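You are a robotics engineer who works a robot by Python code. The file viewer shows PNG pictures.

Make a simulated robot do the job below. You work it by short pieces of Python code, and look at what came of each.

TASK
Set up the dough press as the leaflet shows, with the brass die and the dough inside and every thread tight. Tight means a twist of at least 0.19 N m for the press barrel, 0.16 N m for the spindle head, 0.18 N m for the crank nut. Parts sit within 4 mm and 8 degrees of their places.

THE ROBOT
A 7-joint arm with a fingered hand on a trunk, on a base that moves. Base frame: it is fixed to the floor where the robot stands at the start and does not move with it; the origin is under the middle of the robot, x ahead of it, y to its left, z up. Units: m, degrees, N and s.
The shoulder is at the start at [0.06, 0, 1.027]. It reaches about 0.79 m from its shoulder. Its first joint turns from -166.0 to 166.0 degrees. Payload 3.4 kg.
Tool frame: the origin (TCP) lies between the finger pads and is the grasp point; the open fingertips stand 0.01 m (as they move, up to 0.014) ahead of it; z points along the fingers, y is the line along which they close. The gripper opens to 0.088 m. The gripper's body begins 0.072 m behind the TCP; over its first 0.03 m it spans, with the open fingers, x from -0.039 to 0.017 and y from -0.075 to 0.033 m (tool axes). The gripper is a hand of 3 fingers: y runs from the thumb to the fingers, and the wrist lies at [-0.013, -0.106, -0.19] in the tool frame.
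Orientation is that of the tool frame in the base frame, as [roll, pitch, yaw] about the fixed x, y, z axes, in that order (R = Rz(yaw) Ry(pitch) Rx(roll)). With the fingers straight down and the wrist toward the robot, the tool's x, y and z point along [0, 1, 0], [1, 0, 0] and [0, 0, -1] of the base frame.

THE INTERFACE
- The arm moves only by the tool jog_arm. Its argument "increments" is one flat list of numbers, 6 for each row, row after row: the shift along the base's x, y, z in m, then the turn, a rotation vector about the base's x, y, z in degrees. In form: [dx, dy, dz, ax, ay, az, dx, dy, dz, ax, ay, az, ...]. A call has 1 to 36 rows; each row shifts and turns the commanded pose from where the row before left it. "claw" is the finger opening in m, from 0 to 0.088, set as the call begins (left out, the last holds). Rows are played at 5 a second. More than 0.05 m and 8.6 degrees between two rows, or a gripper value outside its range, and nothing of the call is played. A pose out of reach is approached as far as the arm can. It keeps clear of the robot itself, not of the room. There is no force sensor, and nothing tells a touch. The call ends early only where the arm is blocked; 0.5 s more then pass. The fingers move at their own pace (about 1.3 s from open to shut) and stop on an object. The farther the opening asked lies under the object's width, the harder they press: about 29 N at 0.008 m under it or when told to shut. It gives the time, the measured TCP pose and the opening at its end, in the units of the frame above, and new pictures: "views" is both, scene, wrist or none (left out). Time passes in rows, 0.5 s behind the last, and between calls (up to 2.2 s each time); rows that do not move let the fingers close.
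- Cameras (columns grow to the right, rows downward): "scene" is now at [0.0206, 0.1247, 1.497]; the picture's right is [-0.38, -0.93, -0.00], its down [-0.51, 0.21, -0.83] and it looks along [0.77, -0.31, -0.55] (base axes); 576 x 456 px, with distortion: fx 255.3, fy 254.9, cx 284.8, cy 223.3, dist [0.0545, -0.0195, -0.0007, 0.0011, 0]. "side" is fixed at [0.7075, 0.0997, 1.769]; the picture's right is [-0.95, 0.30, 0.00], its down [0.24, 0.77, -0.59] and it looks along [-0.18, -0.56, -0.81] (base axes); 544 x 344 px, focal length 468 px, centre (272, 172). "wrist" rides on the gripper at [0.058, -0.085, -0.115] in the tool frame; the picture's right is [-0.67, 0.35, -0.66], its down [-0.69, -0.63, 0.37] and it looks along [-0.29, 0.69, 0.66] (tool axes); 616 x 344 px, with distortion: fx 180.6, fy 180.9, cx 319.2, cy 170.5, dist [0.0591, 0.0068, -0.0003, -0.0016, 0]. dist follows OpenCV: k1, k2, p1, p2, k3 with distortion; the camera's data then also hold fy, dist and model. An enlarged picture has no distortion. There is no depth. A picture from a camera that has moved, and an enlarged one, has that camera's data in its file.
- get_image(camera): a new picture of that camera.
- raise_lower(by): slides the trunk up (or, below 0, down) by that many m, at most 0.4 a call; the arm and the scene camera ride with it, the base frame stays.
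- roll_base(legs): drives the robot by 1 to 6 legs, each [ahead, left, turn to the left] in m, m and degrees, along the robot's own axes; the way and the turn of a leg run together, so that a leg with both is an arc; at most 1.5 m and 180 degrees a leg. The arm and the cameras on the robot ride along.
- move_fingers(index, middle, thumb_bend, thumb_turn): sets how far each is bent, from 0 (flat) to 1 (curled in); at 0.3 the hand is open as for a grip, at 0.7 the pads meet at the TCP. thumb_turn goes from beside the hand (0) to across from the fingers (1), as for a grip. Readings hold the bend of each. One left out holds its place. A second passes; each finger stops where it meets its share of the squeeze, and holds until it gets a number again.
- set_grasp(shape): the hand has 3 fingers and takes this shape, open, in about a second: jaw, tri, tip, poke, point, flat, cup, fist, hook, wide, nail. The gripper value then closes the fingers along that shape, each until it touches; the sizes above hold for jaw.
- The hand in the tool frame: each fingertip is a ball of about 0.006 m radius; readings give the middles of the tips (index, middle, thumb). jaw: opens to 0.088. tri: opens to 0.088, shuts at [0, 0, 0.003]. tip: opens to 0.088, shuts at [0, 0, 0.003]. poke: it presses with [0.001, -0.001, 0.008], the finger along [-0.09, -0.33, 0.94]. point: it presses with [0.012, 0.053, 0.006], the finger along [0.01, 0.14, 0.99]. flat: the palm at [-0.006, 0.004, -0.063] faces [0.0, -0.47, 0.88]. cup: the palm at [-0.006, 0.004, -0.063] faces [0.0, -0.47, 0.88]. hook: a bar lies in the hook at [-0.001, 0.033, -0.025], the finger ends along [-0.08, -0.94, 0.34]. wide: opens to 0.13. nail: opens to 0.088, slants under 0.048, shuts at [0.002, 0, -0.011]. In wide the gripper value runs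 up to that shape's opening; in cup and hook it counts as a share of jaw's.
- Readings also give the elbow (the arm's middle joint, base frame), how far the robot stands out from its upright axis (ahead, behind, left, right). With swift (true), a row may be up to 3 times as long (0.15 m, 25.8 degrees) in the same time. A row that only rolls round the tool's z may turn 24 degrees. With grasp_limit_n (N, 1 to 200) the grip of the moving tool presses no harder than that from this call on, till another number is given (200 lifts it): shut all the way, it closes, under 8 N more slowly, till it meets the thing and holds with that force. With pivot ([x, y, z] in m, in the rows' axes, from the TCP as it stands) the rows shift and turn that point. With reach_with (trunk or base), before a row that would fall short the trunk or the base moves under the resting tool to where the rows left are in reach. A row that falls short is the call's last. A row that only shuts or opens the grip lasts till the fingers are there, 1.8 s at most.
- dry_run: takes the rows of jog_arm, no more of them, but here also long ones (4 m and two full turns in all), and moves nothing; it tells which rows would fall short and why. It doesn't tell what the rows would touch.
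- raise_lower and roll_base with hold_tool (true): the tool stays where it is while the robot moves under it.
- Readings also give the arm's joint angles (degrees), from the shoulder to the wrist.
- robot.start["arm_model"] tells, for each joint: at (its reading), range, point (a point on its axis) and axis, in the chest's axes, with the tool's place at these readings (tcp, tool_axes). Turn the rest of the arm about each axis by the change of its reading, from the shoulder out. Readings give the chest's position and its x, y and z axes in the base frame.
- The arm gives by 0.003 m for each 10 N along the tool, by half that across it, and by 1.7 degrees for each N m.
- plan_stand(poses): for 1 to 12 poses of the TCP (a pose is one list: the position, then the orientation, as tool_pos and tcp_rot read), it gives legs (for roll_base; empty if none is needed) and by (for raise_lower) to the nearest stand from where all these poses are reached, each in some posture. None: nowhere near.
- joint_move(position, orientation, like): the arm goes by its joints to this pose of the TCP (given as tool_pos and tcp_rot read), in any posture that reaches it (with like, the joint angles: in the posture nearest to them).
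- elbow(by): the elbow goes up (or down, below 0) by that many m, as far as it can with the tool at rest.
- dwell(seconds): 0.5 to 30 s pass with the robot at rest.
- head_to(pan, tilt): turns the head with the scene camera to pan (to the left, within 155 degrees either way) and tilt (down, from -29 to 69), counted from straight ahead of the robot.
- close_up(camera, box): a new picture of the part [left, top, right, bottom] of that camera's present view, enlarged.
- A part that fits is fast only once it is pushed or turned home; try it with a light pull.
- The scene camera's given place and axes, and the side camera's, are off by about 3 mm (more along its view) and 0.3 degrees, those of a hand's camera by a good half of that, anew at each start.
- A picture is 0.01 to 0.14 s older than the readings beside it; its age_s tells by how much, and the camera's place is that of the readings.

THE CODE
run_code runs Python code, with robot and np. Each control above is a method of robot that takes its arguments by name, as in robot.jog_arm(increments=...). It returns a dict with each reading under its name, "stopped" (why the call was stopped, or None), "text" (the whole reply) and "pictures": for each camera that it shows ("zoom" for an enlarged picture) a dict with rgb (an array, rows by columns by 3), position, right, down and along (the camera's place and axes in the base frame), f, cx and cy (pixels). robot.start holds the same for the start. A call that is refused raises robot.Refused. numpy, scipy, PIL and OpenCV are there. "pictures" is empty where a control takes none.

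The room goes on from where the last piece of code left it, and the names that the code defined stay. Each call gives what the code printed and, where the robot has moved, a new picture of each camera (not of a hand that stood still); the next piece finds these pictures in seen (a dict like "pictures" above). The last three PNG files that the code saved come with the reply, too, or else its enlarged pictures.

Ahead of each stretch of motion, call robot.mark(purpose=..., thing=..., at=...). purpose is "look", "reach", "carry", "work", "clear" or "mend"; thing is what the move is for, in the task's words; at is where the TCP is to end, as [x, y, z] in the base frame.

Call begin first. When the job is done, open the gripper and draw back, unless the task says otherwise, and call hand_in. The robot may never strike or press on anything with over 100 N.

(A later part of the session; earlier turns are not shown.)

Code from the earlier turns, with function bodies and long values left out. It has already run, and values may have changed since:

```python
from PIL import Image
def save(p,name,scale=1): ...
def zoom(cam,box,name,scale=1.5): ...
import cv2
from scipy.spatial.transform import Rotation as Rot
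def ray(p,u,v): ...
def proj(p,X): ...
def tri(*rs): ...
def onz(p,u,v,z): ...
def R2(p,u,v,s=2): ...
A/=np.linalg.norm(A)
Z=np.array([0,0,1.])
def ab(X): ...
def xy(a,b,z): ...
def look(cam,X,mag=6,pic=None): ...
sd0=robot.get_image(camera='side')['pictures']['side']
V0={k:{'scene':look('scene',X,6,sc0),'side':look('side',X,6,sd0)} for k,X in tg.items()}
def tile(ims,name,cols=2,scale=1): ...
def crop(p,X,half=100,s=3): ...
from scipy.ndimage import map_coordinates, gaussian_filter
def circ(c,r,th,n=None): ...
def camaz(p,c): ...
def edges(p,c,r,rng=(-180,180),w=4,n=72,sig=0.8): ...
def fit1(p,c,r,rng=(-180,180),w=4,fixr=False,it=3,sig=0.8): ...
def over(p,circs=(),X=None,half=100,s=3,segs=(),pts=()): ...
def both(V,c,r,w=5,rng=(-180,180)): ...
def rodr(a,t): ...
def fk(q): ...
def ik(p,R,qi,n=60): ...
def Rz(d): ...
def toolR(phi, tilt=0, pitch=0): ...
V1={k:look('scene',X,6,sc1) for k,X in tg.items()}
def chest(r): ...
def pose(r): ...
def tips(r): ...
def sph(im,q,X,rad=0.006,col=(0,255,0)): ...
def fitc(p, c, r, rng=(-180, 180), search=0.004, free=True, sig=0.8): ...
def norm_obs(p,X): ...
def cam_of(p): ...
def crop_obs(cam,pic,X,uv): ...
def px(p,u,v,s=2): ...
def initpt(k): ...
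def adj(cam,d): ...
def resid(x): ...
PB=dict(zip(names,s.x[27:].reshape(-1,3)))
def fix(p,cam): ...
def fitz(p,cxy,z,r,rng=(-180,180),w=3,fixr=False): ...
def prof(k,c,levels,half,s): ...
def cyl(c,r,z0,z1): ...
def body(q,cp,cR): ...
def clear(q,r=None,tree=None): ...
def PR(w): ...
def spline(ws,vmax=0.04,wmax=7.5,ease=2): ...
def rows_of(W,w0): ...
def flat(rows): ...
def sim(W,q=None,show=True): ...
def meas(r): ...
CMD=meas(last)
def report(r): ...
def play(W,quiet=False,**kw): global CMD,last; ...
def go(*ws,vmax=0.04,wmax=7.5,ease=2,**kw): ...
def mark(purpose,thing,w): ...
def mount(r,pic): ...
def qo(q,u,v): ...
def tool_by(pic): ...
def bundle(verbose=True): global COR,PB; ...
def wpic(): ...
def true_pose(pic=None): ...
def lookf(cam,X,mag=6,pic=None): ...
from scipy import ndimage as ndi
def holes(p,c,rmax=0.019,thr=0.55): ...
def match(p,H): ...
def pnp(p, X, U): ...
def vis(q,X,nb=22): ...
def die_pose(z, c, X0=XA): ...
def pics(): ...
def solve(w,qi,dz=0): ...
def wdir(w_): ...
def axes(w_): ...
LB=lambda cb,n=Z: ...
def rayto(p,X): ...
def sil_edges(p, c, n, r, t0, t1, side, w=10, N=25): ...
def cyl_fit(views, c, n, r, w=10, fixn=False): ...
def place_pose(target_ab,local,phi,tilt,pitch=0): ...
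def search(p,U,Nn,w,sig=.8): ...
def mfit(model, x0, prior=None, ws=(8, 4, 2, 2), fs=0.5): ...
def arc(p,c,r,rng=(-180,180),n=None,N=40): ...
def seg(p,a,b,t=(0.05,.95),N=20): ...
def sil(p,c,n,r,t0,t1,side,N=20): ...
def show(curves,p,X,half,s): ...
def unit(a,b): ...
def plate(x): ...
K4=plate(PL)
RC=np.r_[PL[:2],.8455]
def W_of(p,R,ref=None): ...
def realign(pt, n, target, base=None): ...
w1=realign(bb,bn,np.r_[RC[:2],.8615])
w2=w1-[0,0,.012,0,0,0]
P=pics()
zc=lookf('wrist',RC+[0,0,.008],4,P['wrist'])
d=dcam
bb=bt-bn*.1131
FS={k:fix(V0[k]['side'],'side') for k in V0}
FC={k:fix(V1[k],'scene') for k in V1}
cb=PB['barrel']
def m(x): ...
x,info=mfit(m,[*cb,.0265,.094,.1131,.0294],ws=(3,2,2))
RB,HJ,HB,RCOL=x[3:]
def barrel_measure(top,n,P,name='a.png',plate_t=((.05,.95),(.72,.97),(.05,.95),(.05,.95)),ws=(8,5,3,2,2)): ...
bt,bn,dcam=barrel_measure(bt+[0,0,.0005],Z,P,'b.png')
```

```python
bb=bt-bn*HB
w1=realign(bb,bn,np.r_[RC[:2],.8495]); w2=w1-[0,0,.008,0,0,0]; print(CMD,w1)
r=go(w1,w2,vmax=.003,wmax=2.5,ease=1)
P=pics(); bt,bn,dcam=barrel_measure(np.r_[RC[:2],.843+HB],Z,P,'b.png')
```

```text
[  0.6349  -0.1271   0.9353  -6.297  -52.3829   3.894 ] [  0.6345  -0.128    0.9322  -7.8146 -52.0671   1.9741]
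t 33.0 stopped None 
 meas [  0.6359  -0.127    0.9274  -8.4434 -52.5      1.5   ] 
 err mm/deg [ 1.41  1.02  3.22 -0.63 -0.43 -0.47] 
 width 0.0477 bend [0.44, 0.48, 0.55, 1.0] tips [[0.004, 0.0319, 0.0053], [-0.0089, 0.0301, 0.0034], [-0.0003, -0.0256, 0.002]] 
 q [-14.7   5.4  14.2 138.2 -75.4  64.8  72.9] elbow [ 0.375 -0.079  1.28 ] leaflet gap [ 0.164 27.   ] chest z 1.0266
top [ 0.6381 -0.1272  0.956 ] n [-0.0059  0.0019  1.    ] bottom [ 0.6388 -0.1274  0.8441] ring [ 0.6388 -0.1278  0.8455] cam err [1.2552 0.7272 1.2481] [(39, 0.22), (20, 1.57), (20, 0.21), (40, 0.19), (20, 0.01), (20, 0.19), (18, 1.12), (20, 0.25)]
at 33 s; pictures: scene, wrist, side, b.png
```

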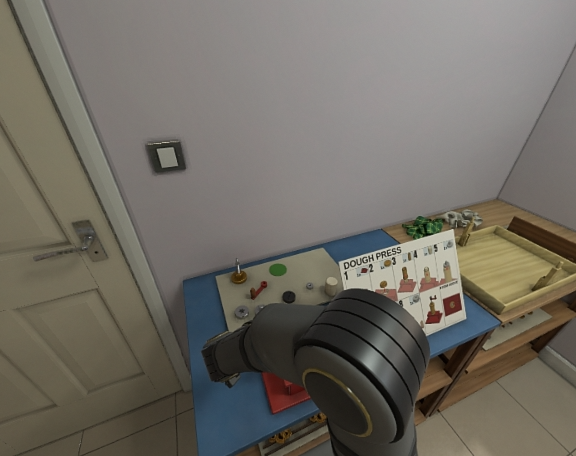

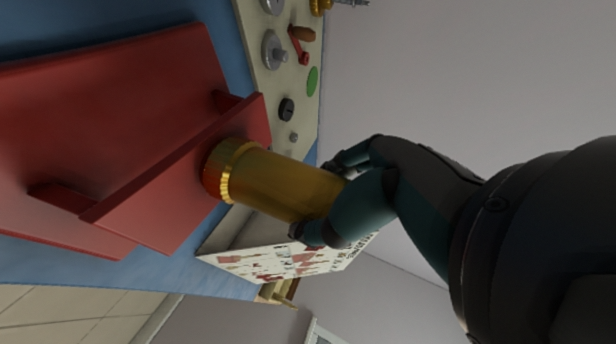

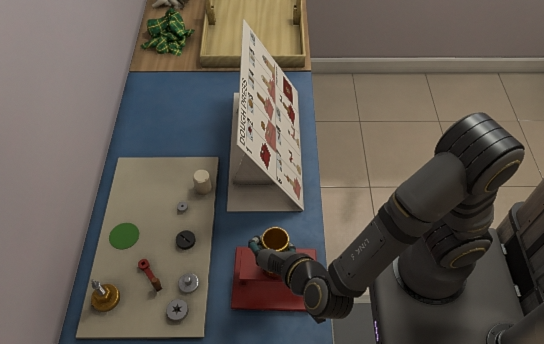

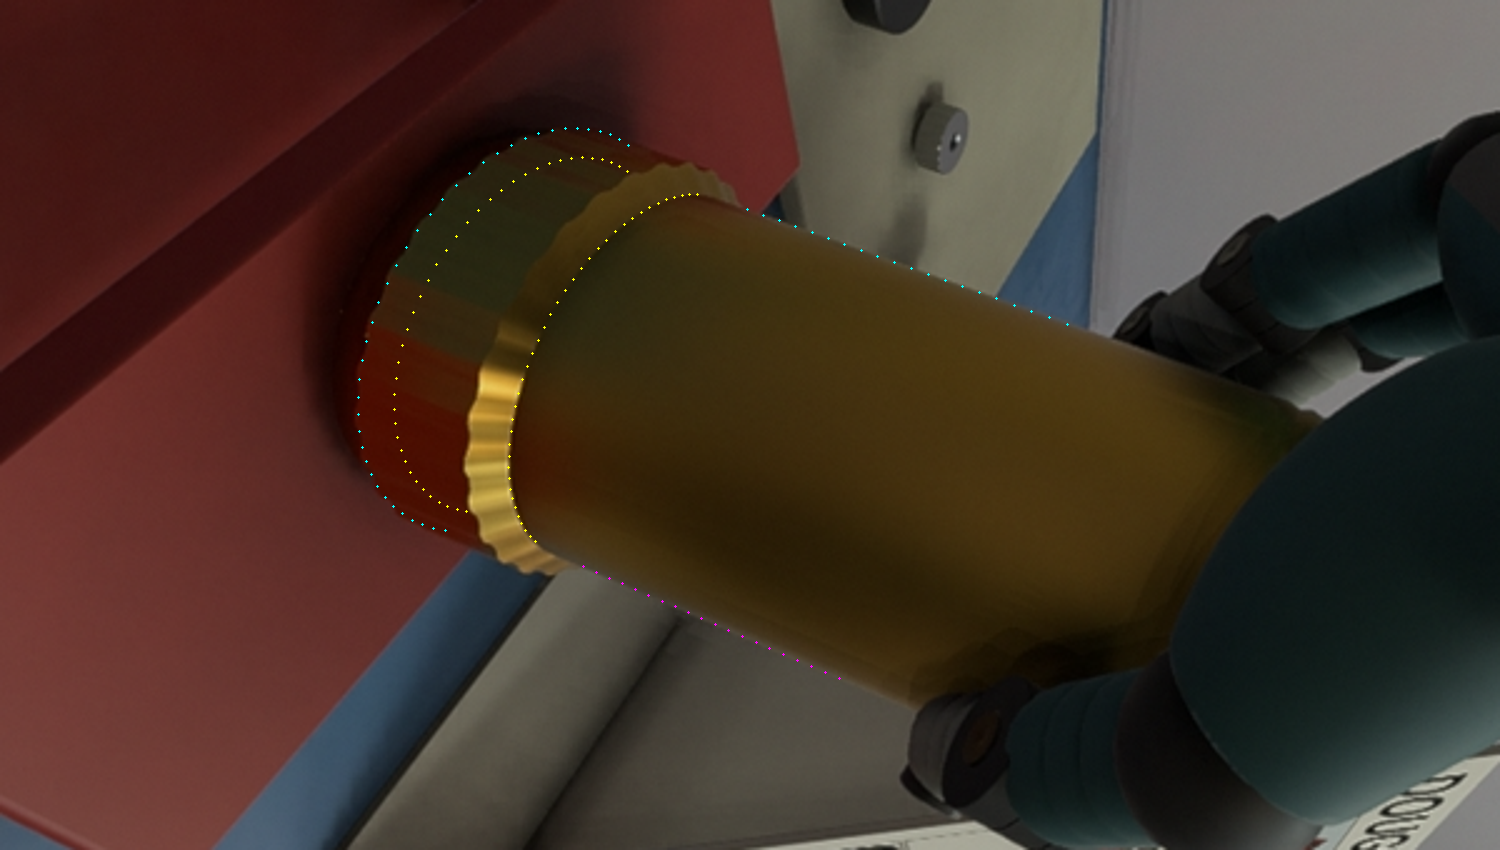

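```python
def turn_rows(deg,axis_xy,dz=0,step=7.5,base=None,ease=1):
    b=(CMD if base is None else base).copy(); n=int(np.ceil(abs(deg)/step+ease)); n=max(n,2)
    v=np.minimum(1,np.minimum(np.arange(1,n+1),np.arange(n,0,-1))/(ease+1.)); u=np.cumsum(v)/v.sum()
    c=ab(np.r_[axis_xy[:2],0]); W=[]
    for s in u:
        w=b.copy(); w[:3]=c+Rz(deg*s)@(b[:3]-c); w[2]+=dz*s; w[3]+=deg*s; W.append(w)
    return np.array(W)
def dry(W): return robot.dry_run(increments=flat(rows_of(W,CMD)))['text'].split('\nfingertips')[0]
def rim_z(z0,P=None,rng=(-180,180),r=.0245,name=None):
    P=P or pics(); top=np.r_[RC[:2],z0]; z3=lookf('side',top,6,P['side'])
    m=lambda x:[arc(z3,RC*[1,1,0]+A*x[1]+Z*x[0],r,rng,N=60)]
    x,info=mfit(m,[z0,0],ws=(5,3,2)); 
    if name: tile([show(m(x),z3,top-[0,0,.01],(130,130),3)],name,1)
    return x,info
print(rim_z(.956,P,(60,300)))
p,R=tool_by(P['wrist']); ptrue=p-dcam; off=ptrue-PR(CMD)[0]; print('true-cmd',ab(off))
for dg in (-70,-80,-90):
    W=turn_rows(dg,RC,-.0007,step=6); print(dg,dry(W)); 
q=sim(W,show=False); print(q[-1],min(clear(x)[0] for x in q))
```

```text
(array([ 0.955 , -0.0007]), [(60, 0.05)])
true-cmd [-0.0001 -0.0009  0.0023]
-70 every row is in reach
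-80 every row is in reach
-90 every row is in reach
[ -4.512   42.2735   2.6311  81.5215 -26.1234 111.4325  91.012 ] 0.11825588037222899
at 33 s; pictures: scene, wrist, side, 172_zoom.png
```

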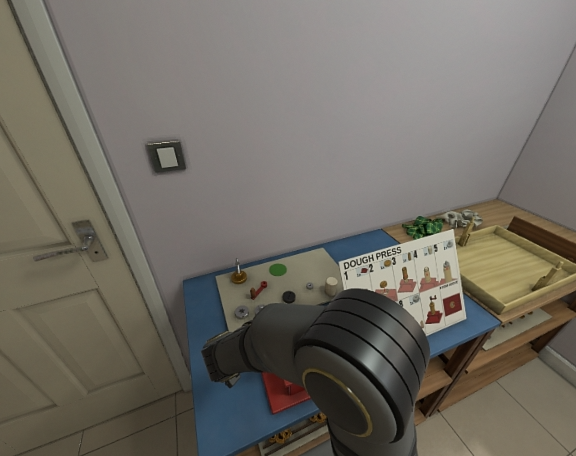

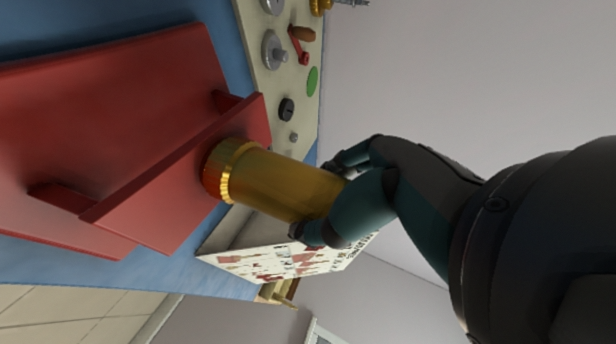

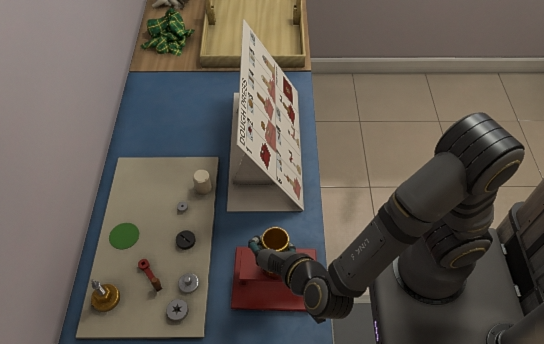

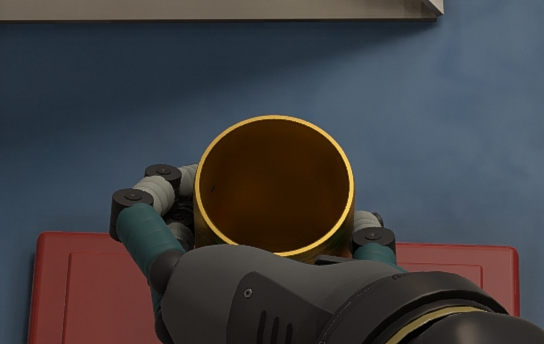

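```python
W=turn_rows(-85,RC,-.0005,step=6.5); mark('work','press barrel',W[-1])
r=play(W)
P=pics(); print(rim_z(.955,P,name='a.png'))
zs=lookf('scene',RC+[0,0,.05],4,P['scene']); zw=lookf('wrist',RC+[0,0,.03],2,P['wrist'])
tile([over(zw,[(RC,.0263),(np.r_[RC[:2],.8435],RCOL)],X=RC+[0,0,.03],half=(280,170),s=2)],'b.png',1)
```

```text
t 36.4 stopped None 
 meas [  0.6364  -0.1237   0.9255 -92.8434 -52.5      1.6   ] 
 err mm/deg [-1.81 -0.24  1.82 -0.03 -0.43 -0.37] 
 width 0.0466 bend [0.45, 0.49, 0.57, 1.0] tips [[0.0046, 0.0329, 0.0056], [-0.0099, 0.0299, 0.0034], [-0.0006, -0.0277, 0.0021]] 
 q [ -5.3  41.2   4.2  83.3 -29.5 110.4  89.1] elbow [ 0.514 -0.079  1.201] leaflet gap [ 0.119 25.   ] chest z 1.0262
(array([ 0.9548, -0.0006]), [(38, 0.17)])
at 36 s; pictures: scene, wrist, side, a.png, b.png
```

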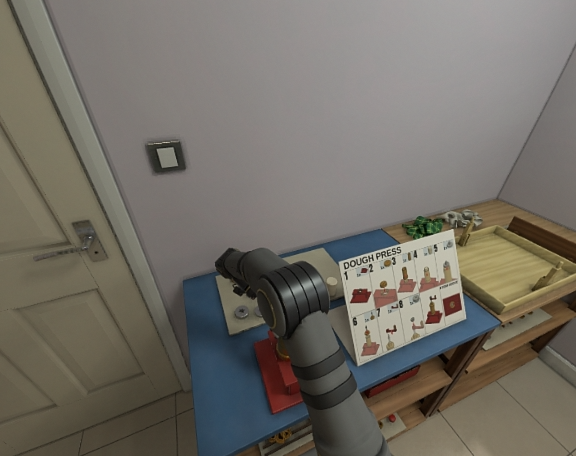

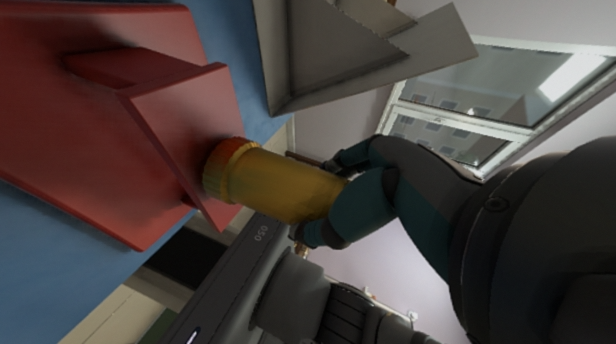

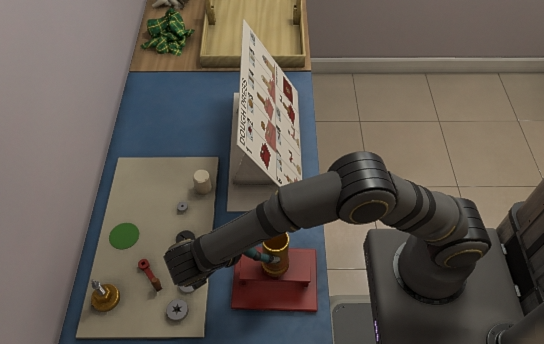

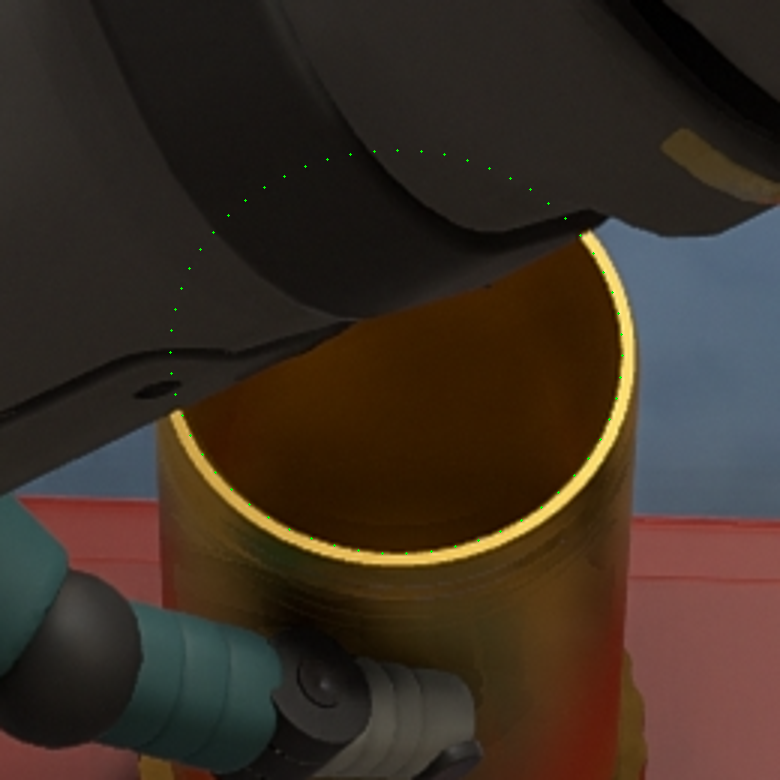

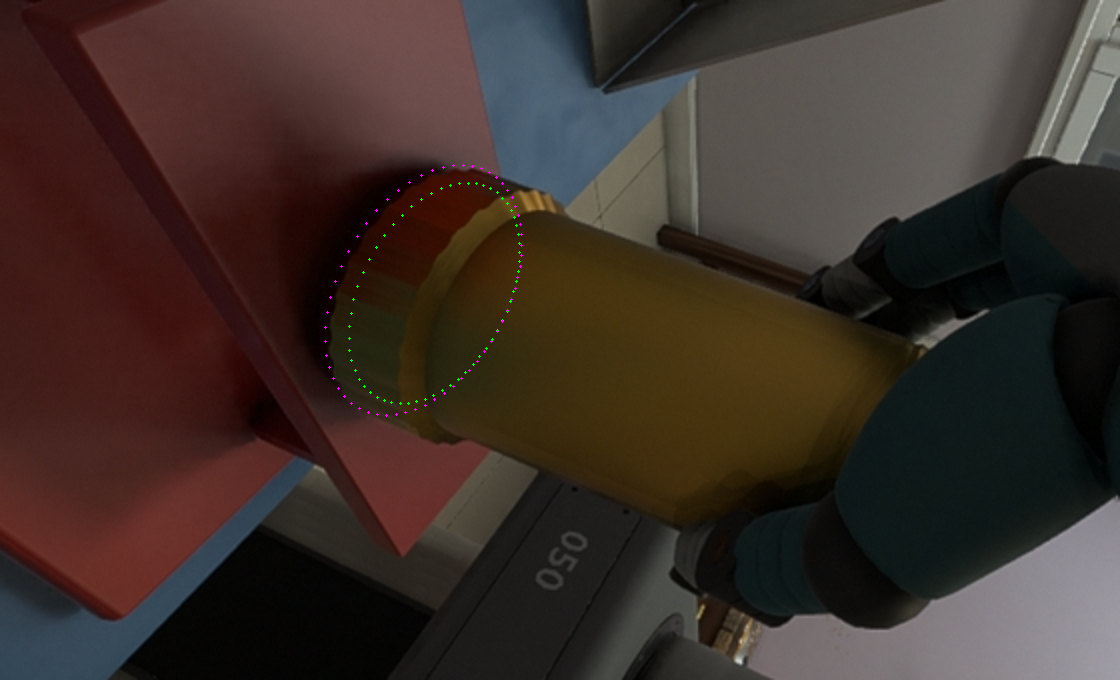

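```python
RA=ab(RC)
def top_pose(phi,z,local=(-.0012,0,0),c=None): 
    c=RA if c is None else c; return place_pose([c[0],c[1],z],np.array(local),phi,0)
def arcposes(p0,p1,z0,z1,step,local=(-.0012,0,0),ease=1):
    n=int(np.ceil(abs(p1-p0)/step+ease)); v=np.minimum(1,np.minimum(np.arange(1,n+1),np.arange(n,0,-1))/(ease+1.)); u=np.cumsum(v)/v.sum()
    return np.array([top_pose(p0+(p1-p0)*s,z0+(z1-z0)*s,local) for s in u])
def dry_long(W):
    W=np.array(W); idx=np.unique(np.r_[np.linspace(0,len(W)-1,min(36,len(W))).round().astype(int)]); return dry(W[idx])
for ps in (-20,0,60,120):
    W1=spline([CMD,top_pose(-50,.935)],wmax=7.5); W2=arcposes(-50,ps,.935,.935,15); W3=arcposes(ps,-160,.935,.935,15)
    print(ps,'|',dry_long(np.vstack([W1,W2]))[:260],'|',dry_long(np.vstack([W1,W2,W3]))[:260])
W2=arcposes(-50,130,.935,.935,15);W3=arcposes(130,-170,.935,.935,20)
_=sim(np.vstack([W1[-1:],W2,W3]),sim(W1,show=False)[-1])
```

```text
-20 | every row is in reach | every row is in reach
0 | every row is in reach | every row is in reach
60 | every row is in reach | every row is in reach
120 | every row is in reach | every row is in reach
[  0.64   -0.127   0.935 -50.      0.      0.   ] [ -5. -12.   5. 140. -48.  43.  94.] 0.0 [ 0.129 25.   ] [ 0.3  -0.1   1.29]
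[  0.64   -0.127   0.935 -42.5     0.      0.   ] [ -5. -15.   3. 142. -48.  38.  87.] 0.0 [ 0.133 25.   ] [ 0.29 -0.1   1.29]
[  0.639  -0.127   0.935 -27.5     0.      0.   ] [ -7. -19.  -4. 145. -46.  27.  67.] 0.0 [ 0.143 25.   ] [ 0.27 -0.11  1.28]
[  0.639  -0.127   0.935 -12.5     0.      0.   ] [-16. -21. -18. 147. -37.  20.  40.] 0.0 [ 0.154 25.   ] [ 0.26 -0.13  1.28]
[ 0.639 -0.127  0.935  2.5    0.     0.   ] [-33. -25. -40. 146. -28.  19.  11.] 0.0 [ 0.159 24.   ] [ 0.26 -0.17  1.27]
[ 0.638 -0.127  0.935 17.5    0.     0.   ] [-49. -33. -59. 143. -25.  23. -11.] 0.0 [ 0.152 21.   ] [ 0.26 -0.21  1.26]
[ 0.638 -0.127  0.935 32.5    0.     0.   ] [-60. -42. -70. 138. -26.  31. -27.] 0.0 [ 0.14 21.  ] [ 0.27 -0.26  1.23]
[ 0.638 -0.127  0.935 47.5    0.     0.   ] [-69. -50. -77. 133. -27.  41. -41.] 0.0 [ 0.129 21.   ] [ 0.28 -0.29  1.2 ]
[ 0.638 -0.127  0.935 62.5    0.     0.   ] [-77. -57. -81. 126. -28.  52. -53.] 0.0 [ 0.117 20.   ] [ 0.3  -0.32  1.17]
[ 0.638 -0.128  0.935 77.5    0.     0.   ] [-84. -62. -83. 120. -29.  62. -64.] 0.0 [ 0.103 19.   ] [ 0.33 -0.33  1.15]
[ 0.638 -0.128  0.935 92.5    0.     0.   ] [-91. -65. -85. 114. -30.  73. -75.] 0.0 [ 0.089 18.   ] [ 0.36 -0.33  1.14]
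[  0.638  -0.128   0.935 107.5     0.      0.   ] [-98. -68. -86. 108. -31.  83. -85.] 0.0 [ 0.083 18.   ] [ 0.39 -0.33  1.13]
[  0.638  -0.128   0.935 122.5     0.      0.   ] [-104.  -69.  -87.  103.  -32.   92.  -95.] 0.0 [ 0.082 22.   ] [ 0.42 -0.33  1.12]
[  0.638  -0.129   0.935 130.      0.      0.   ] [-107.  -70.  -87.  101.  -33.   96.  -99.] 0.0 [ 0.073 22.   ] [ 0.43 -0.32  1.12]
[  0.638  -0.128   0.935 120.      0.      0.   ] [-103.  -69.  -86.  104.  -32.   90.  -93.] 0.0 [ 0.085 22.   ] [ 0.41 -0.33  1.12]
[  0.638  -0.128   0.935 100.      0.      0.   ] [-94. -67. -85. 111. -30.  78. -80.] 0.0 [ 0.085 18.   ] [ 0.37 -0.33  1.13]
[ 0.638 -0.128  0.935 80.     0.     0.   ] [-85. -63. -83. 119. -29.  64. -66.] 0.0 [ 0.1 18. ] [ 0.34 -0.33  1.15]
[ 0.638 -0.127  0.935 60.     0.     0.   ] [-76. -56. -80. 127. -29.  50. -51.] 0.0 [ 0.12 20.  ] [ 0.3  -0.32  1.18]
[ 0.638 -0.127  0.935 40.     0.     0.   ] [-65. -47. -74. 136. -28.  36. -33.] 0.0 [ 0.134 21.   ] [ 0.27 -0.28  1.21]
[ 0.638 -0.127  0.935 20.     0.     0.   ] [-51. -35. -61. 142. -26.  25. -13.] 0.0 [ 0.15 21.  ] [ 0.26 -0.22  1.25]
[ 0.639 -0.127  0.935  0.     0.     0.   ] [-28. -24. -35. 146. -27.  18.  14.] 0.0 [ 0.159 24.   ] [ 0.26 -0.16  1.28]
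[  0.639  -0.127   0.935 -20.      0.      0.   ] [ -4. -20.  -4. 146. -37.  22.  51.] 0.0 [ 0.148 25.   ] [ 0.27 -0.11  1.28]
[  0.64   -0.127   0.935 -40.      0.      0.   ] [  5. -16.  12. 143. -44.  34.  81.] 0.0 [ 0.134 25.   ] [ 0.28 -0.09  1.29]
[  0.64   -0.127   0.935 -60.      0.      0.   ] [  7.  -9.  19. 136. -45.  49. 101.] 0.0 [ 0.124 25.   ] [ 0.31 -0.09  1.29]
[  0.64   -0.128   0.935 -80.      0.      0.   ] [  8.  -1.  22. 128. -42.  63. 118.] 0.0 [ 0.121 25.   ] [ 0.35 -0.09  1.29]
[   0.64    -0.128    0.935 -100.       0.       0.   ] [  8.   7.  23. 120. -37.  75. 132.] 0.0 [ 0.123 25.   ] [ 0.39 -0.1   1.28]
[   0.64    -0.128    0.935 -120.       0.       0.   ] [  9.  14.  21. 111. -31.  85. 145.] 0.0 [ 0.132 25.   ] [ 0.42 -0.1   1.27]
[   0.64    -0.129    0.935 -140.       0.       0.   ] [  9.  19.  19. 104. -23.  91. 157.] 0.0 [ 0.145 25.   ] [ 0.44 -0.11  1.26]
[   0.639   -0.129    0.935 -160.       0.       0.   ] [ 11.  23.  16.  99. -14.  96. 169.] 0.0 [ 0.136 22.   ] [ 0.45 -0.12  1.25]
[   0.639   -0.129    0.935 -170.       0.       0.   ] [  2.  23.   2.  97.  -6.  96. 172.] 0.001 [ 0.116 22.   ] [ 0.46 -0.1   1.25]
at 36 s; pictures: scene, wrist, side
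```

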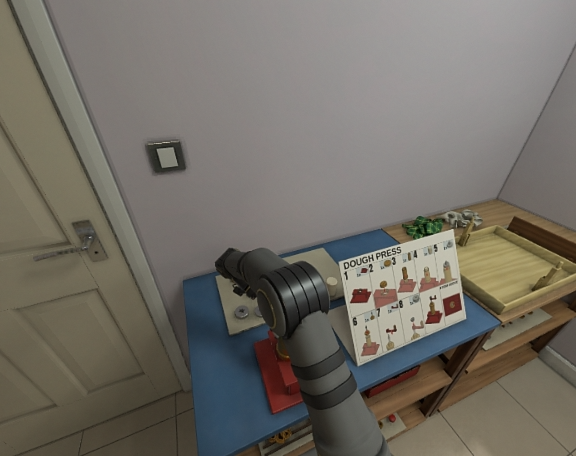

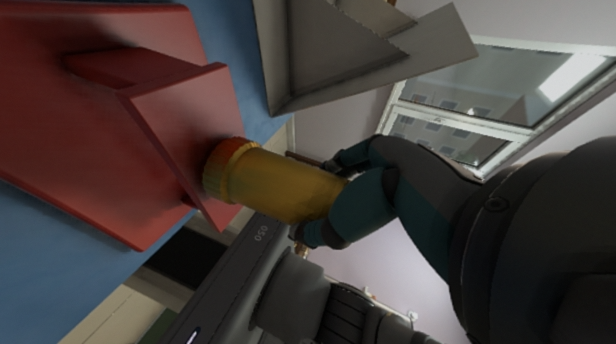

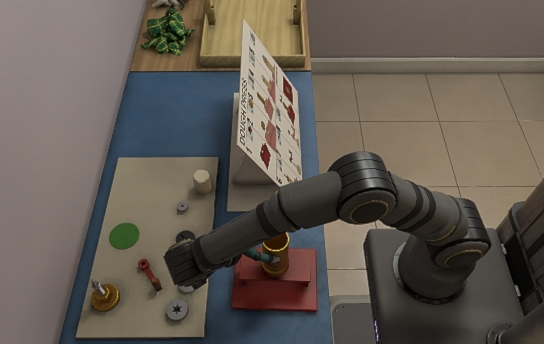

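```python
L0=(0,0,0)
hold=CMD+[0,0,.0015,0,0,0]
W1=spline([hold,top_pose(-50,.939,L0)],wmax=7.5,ease=1); W2=arcposes(-50,100,.939,.939,14,L0)
W=np.vstack([[hold,hold],W1,W2]); print(len(W),dry(W))
mark('reach','press barrel',W[-1])
r=play(W,claw=0.078)
print([l for l in r['text'].split('\n') if 'allow' in l])
P=pics(); print(rim_z(.955,P,name='a.png'))
zw=lookf('wrist',RC+[0,0,.07],2,P['wrist']); zs=lookf('scene',RC+[0,0,.06],4.5,P['scene']); z3=lookf('side',RC+[0,0,.06],4.5,P['side'])
LL=LB(np.r_[RC[:2],.9555])[:3]
tile([over(zw,LL,X=RC+[0,0,.07],half=(170,170),s=1.6),over(zs,LL,X=RC+[0,0,.06],half=(170,170),s=1.6),over(z3,LL,X=RC+[0,0,.06],half=(170,170),s=1.6)],'b.png',3)
```

```text
24 every row is in reach
t 42.0 stopped None 
 meas [ 0.6398 -0.1273  0.9406 99.9566  0.      0.1   ] 
 err mm/deg [ 0.93  0.43  1.6  -0.04  0.    0.1 ] 
 width 0.0781 bend [0.35, 0.35, 0.33, 0.98] tips [[0.0052, 0.0455, 0.0031], [-0.0085, 0.0449, 0.0037], [0.0003, -0.0462, 0.0027]] 
 q [-95.1 -66.3 -84.8 109.6 -29.8  78.2 -79.7] elbow [ 0.379 -0.332  1.137] leaflet gap [ 0.087 18.   ] chest z 1.025
["joints allow a turn about the tool's z of: [270.0, -110.0]"]
(array([ 0.9547, -0.0006]), [(20, 0.19)])
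at 42 s; pictures: scene, wrist, side, a.png, b.png
```

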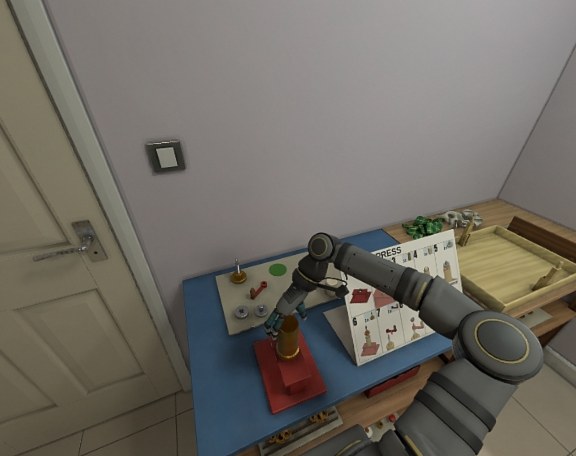

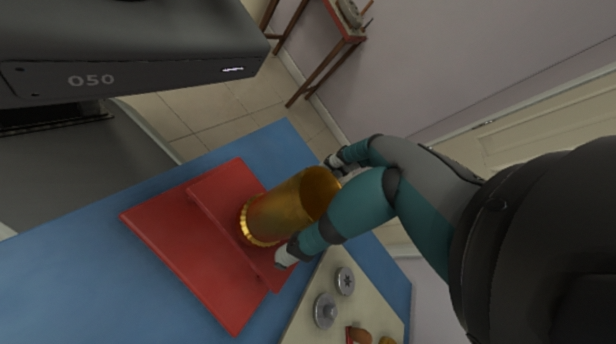

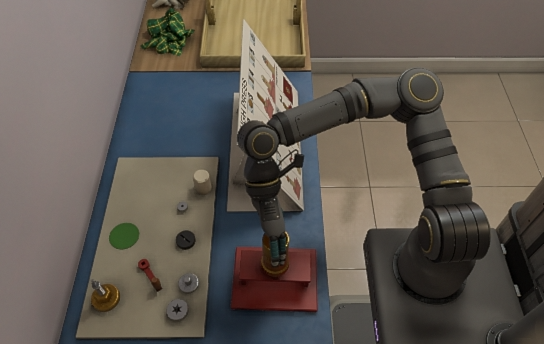

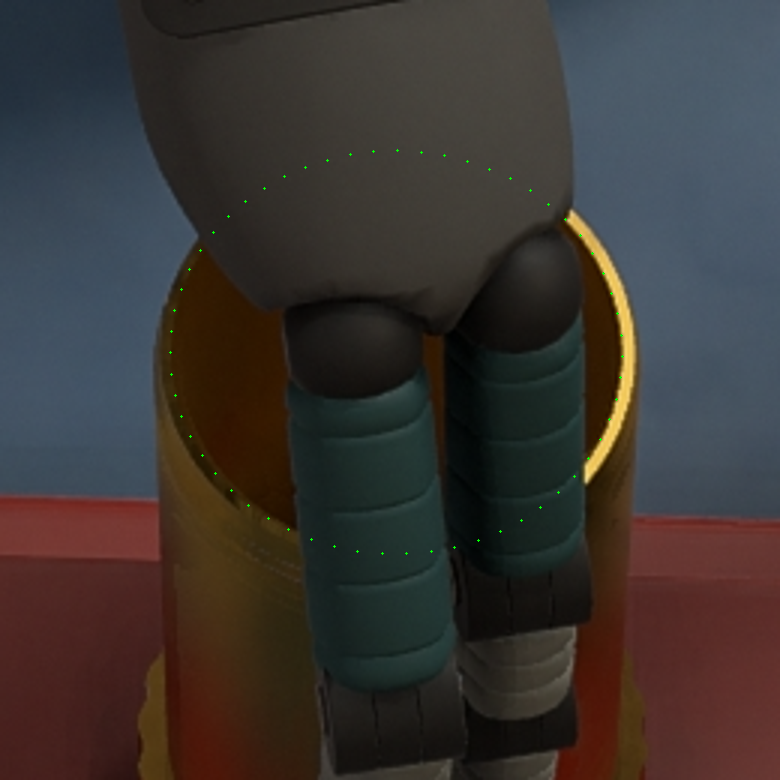

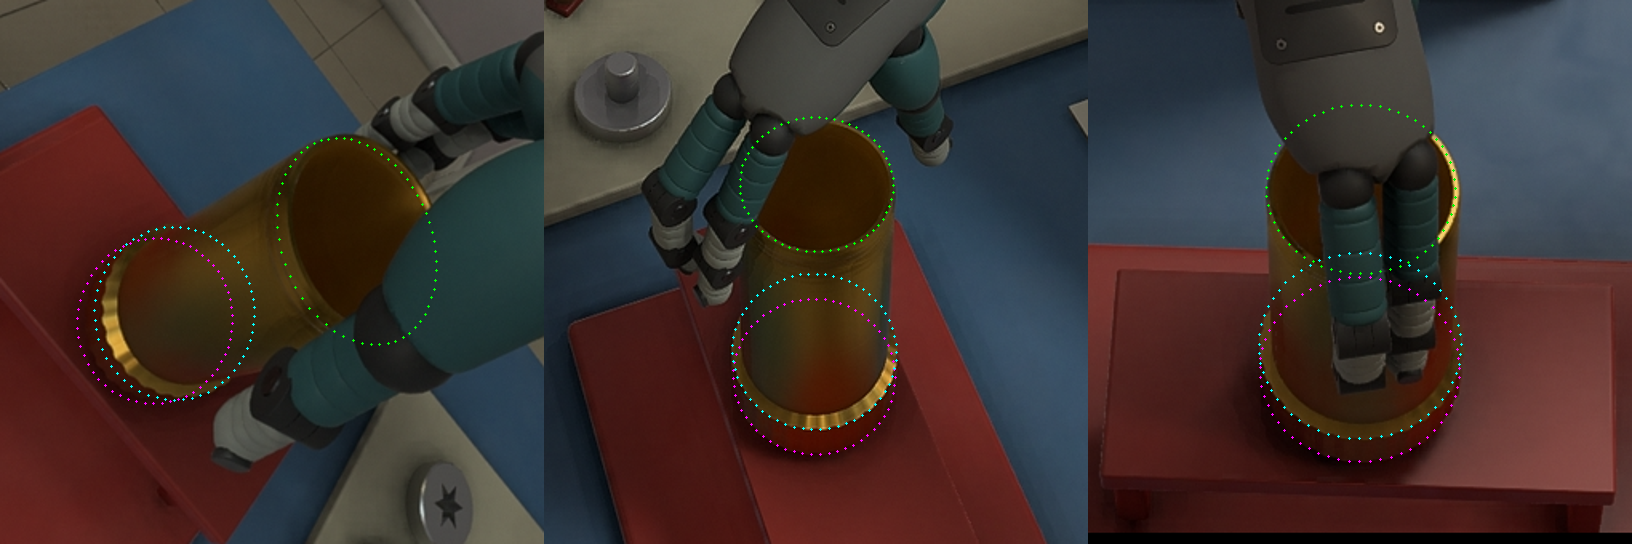

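```python
def stroke(p1,dz0,dz1,force,step=11,local=L0,claw=0.0):
    b=CMD.copy(); Wa=arcposes(b[3],p1,b[2]+dz0,b[2]+dz0+dz1,step,local)
    W=np.vstack([[b,b+[0,0,dz0,0,0,0]],Wa]); return W
W=stroke(-150,-.002,-.002,12); print(len(W),dry(W))
mark('work','press barrel',W[-1])
try:
    r=play(W,claw=0.0,grasp_limit_n=12)
except robot.Refused as e:
    print('refused',e)
P=pics(); print(rim_z(.954,P,name='a.png'))
def views3(X,LL,P,name='b.png',mw=2,ms=4.5):
    zw=lookf('wrist',X,mw,P['wrist']); zs=lookf('scene',X,ms,P['scene']); z3=lookf('side',X,ms,P['side'])
    tile([over(z,LL,X=X,half=(170,170),s=1.6) for z in (zw,zs,z3)],name,3); return zw,zs,z3
_=views3(RC+[0,0,.06],[(np.r_[RC[:2],.9547],.0245),(np.r_[RC[:2],.9547-HB],RCOL)],P)
```

```text
26 every row is in reach
t 49.2 stopped None 
 meas [   0.6394   -0.1258    0.9359 -150.0434   -0.3       0.2   ] 
 err mm/deg [ 0.54  1.99  0.9  -0.04 -0.3   0.2 ] 
 width 0.045 bend [0.47, 0.48, 0.52, 1.0] tips [[0.0043, 0.0313, 0.0031], [-0.0097, 0.0299, 0.0026], [-0.0006, -0.0297, 0.002]] 
 q [  3.3  20.8   9.7 100.9 -16.6  93.4 161.1] elbow [ 0.445 -0.1    1.26 ] leaflet gap [ 0.156 25.   ] chest z 1.027
(array([ 0.9534, -0.0007]), [(37, 0.41)])
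at 49 s; pictures: scene, wrist, side, a.png, b.png
```

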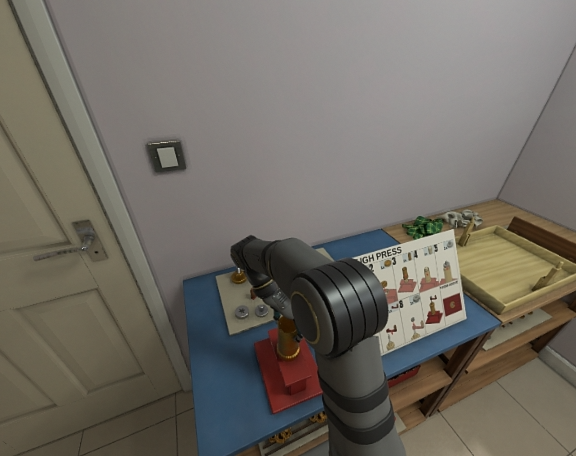

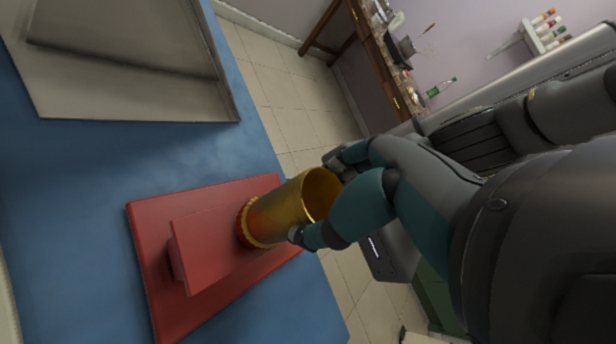

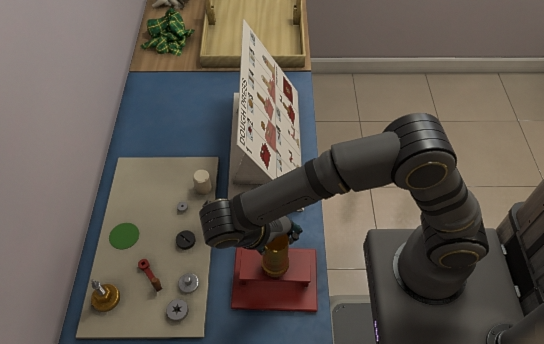

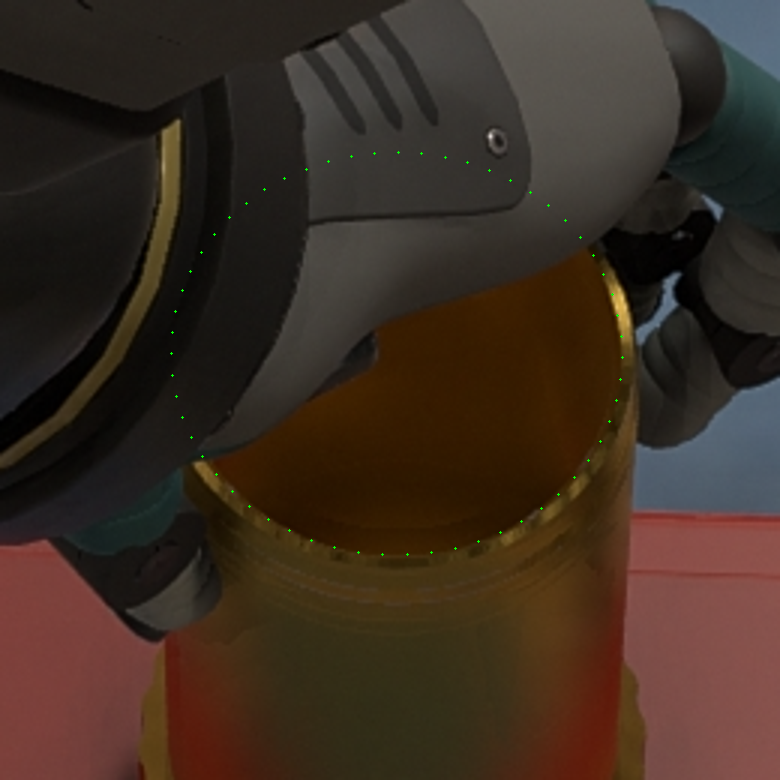

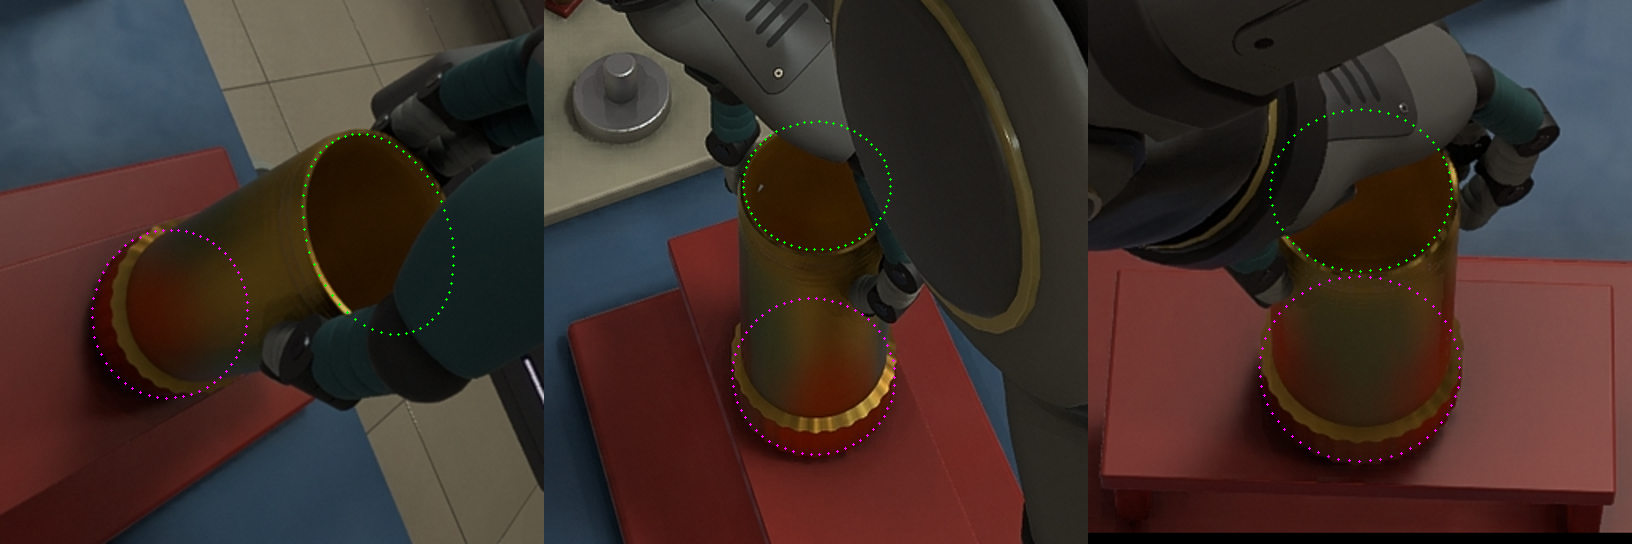

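```python
def knurl(p,c,z,r=.0294,rng=(-75,75),w=.0016,show_=None):
    # radial position of the scalloped edge at height z versus world angle
    a0=camaz(p,np.r_[c[:2],z]); th=a0+np.arange(rng[0],rng[1],.5); rr=np.arange(r-w,r+w,.00005)
    im=gaussian_filter(np.asarray(p['rgb'],float),(.6,.6,0))
    U=np.array([proj(p,circ(np.r_[c[:2],z],x,th)) for x in rr])
    I=np.stack([map_coordinates(im[...,k],[U[...,1]-.5,U[...,0]-.5],order=1) for k in range(3)],-1)
    g=ndi.gaussian_filter(np.linalg.norm(np.gradient(I,axis=0),axis=2),(3,1)); e=rr[g.argmax(0)]
    e=e-np.polyval(np.polyfit(th-a0,e,3),th-a0); e=np.clip(e,-.0005,.0005)
    if show_: tile([cv2.resize(I.astype(np.uint8),(1200,200))],show_,1)
    return th,e
def kphase(th,e,N): c=np.sum(e*np.exp(1j*N*np.radians(th))); return (np.degrees(np.angle(c))/N)%(360/N),abs(c)/len(th)*2000
def barrel_state(z0,P=None):
    P=P or pics(); p=lookf('side',np.r_[RC[:2],z0-.085],6,P['side'])
    m=lambda x:[arc(p,RC*[1,1,0]+A*x[1]+Z*(x[0]-HJ),RB,(-75,75),N=60)]
    x,info=mfit(m,[z0,-.0004],ws=(3,2,2)); c=RC+A*x[1]
    th,e=knurl(p,c,x[0]-.0965); return x,info,th,e,p
x,info,th,e,pk=barrel_state(.9534,P); print(x,info,[(N,round(kphase(th,e,N)[1],3)) for N in range(20,41,2)])
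knurl(pk,RC+A*x[1],x[0]-.0965,show_='a.png'); save(pk,'b.png',2)
```

```text
[ 0.9524 -0.0005] [(60, 0.02)] [(20, np.float64(0.053)), (22, np.float64(0.04)), (24, np.float64(0.023)), (26, np.float64(0.014)), (28, np.float64(0.106)), (30, np.float64(0.305)), (32, np.float64(0.048)), (34, np.float64(0.07)), (36, np.float64(0.037)), (38, np.float64(0.017)), (40, np.float64(0.014))]
at 49 s; pictures: a.png, b.png
```

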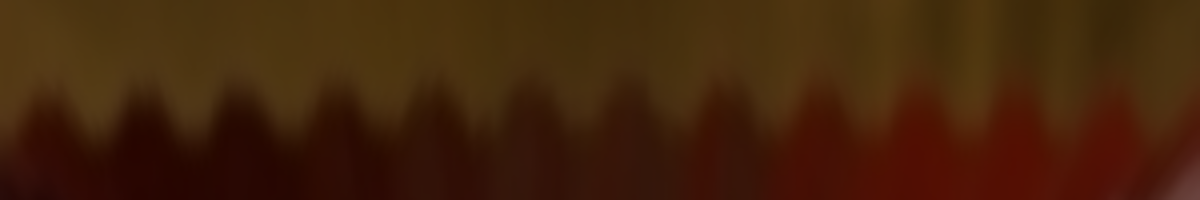

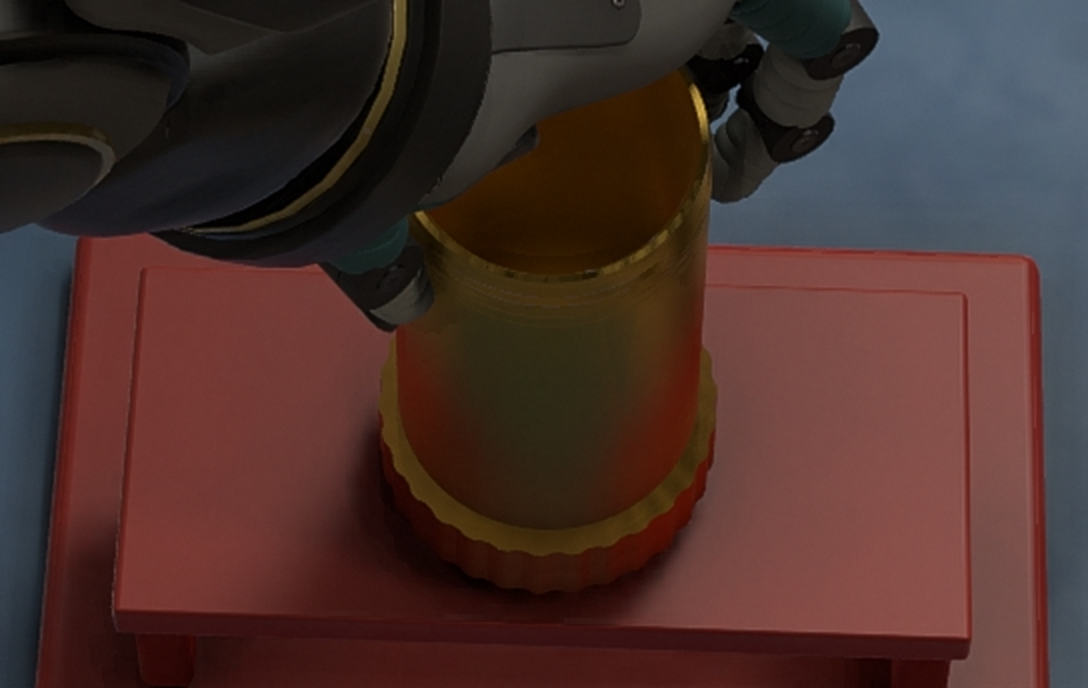

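```python
def bstate(p,z0):
    m=lambda x:[arc(p,RC*[1,1,0]+A*x[1]+Z*(x[0]-HJ),RB,(-75,75),N=60)]
    x,info=mfit(m,[z0,-.0004],ws=(3,2,2)); th,e=knurl(p,RC+A*x[1],x[0]-.0965); return x,info,kphase(th,e,30)
b0=bstate(z3,.954); b1=bstate(pk,.9524); print(b0,b1,(b0[2][0]-b1[2][0])%12,250%12)
print(robot.dry_run(increments=flat(rows_of(arcposes(CMD[3],115,.935,.9375,18,L0),CMD)))['text'])
```

```text
(array([ 0.9544, -0.0005]), [(60, 0.01)], (np.float64(2.184655075439814), np.float64(0.25222534060010576))) (array([ 0.9524, -0.0005]), [(60, 0.01)], (np.float64(8.817533457103979), np.float64(0.30453302506337204))) 5.367121618335835 10
every row is in reach
fingertips at the last pose, as now bent (base frame): [[0.564, -0.283, 0.936], [0.578, -0.282, 0.936], [0.577, -0.342, 0.937]]
at 49 s; pictures: scene, wrist, side
```

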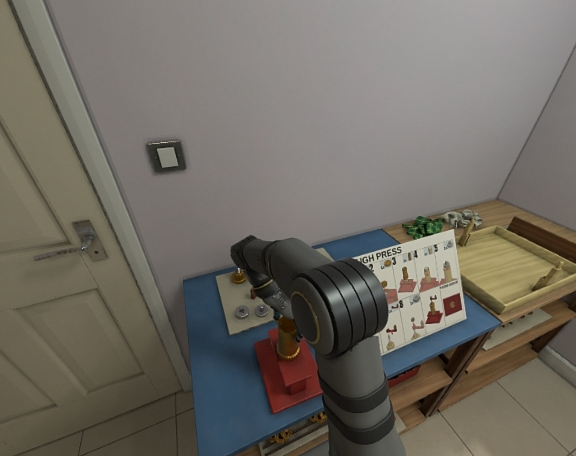

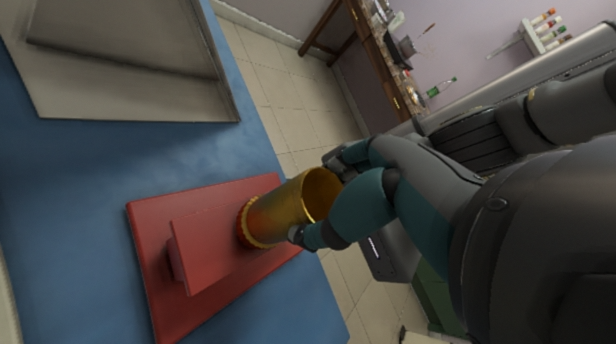

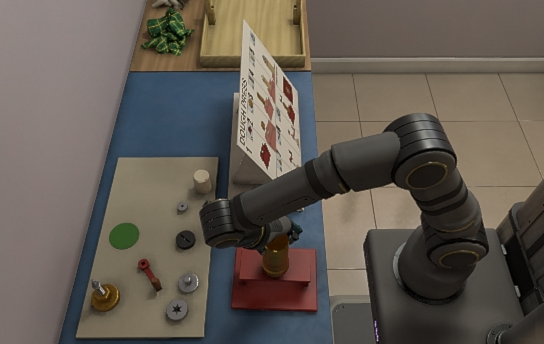

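```python
def bnow(z0):
    sd=sd0; p=lookf('side',np.r_[RC[:2],z0-.085],6,sd); return bstate(p,z0),p
def windback(p1,z,claw,step=18,local=L0):
    b=CMD.copy(); W=np.vstack([[b,b],arcposes(b[3],p1,b[2],z,step,local)]); return W
W=windback(115,.938,.072); mark('work','press barrel',W[-1]); r=play(W,claw=0.074)
s0,_=bnow(.9524); print(s0)
W=stroke(-20,-.001,-.0011,9); r=play(W,claw=0.0,grasp_limit_n=9)
s1,pk=bnow(.9513); print(s1,'sank',s0[0][0]-s1[0][0],'phase',(s0[2][0]-s1[2][0])%12,135%12); save(pk,'a.png',1.5)
```

```text
t 54.4 stopped None 
 meas [  0.6403  -0.128    0.9383 115.0566  -0.4      0.    ] 
 err mm/deg [ 1.45 -0.24  0.3   0.06 -0.4   0.  ] 
 width 0.0751 bend [0.36, 0.36, 0.36, 0.98] tips [[0.0046, 0.0438, 0.003], [-0.0094, 0.0428, 0.0044], [-0.0005, -0.0442, 0.0031]] 
 q [-101.3  -65.5  -87.9  104.5  -28.6   86.1  -92.3] elbow [ 0.403 -0.326  1.138] leaflet gap [ 0.086 18.   ] chest z 1.027
(array([ 0.9524, -0.0005]), [(57, 0.01)], (np.float64(8.709682947427734), np.float64(0.3067070526414316)))
t 59.9 stopped None 
 meas [  0.6384  -0.1268   0.9371 -20.1434   0.2     -0.    ] 
 err mm/deg [-0.49  0.93  1.2  -0.14  0.2   0.  ] 
 width 0.0458 bend [0.49, 0.5, 0.49, 1.0] tips [[0.0048, 0.0293, 0.0028], [-0.0085, 0.028, 0.0029], [-0.0008, -0.0302, 0.0022]] 
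 q [  0.1 -19.4  -0.9 146.1 -33.7  21.2  47.5] elbow [ 0.267 -0.1    1.283] leaflet gap [ 0.147 25.   ] chest z 1.0277
(array([ 0.9513, -0.0005]), [(60, 0.01)], (np.float64(8.39679826532501), np.float64(0.3224395526036127))) sank 0.0011137022726570578 phase 0.31288468210272313 3
at 60 s; pictures: scene, wrist, side, a.png
```

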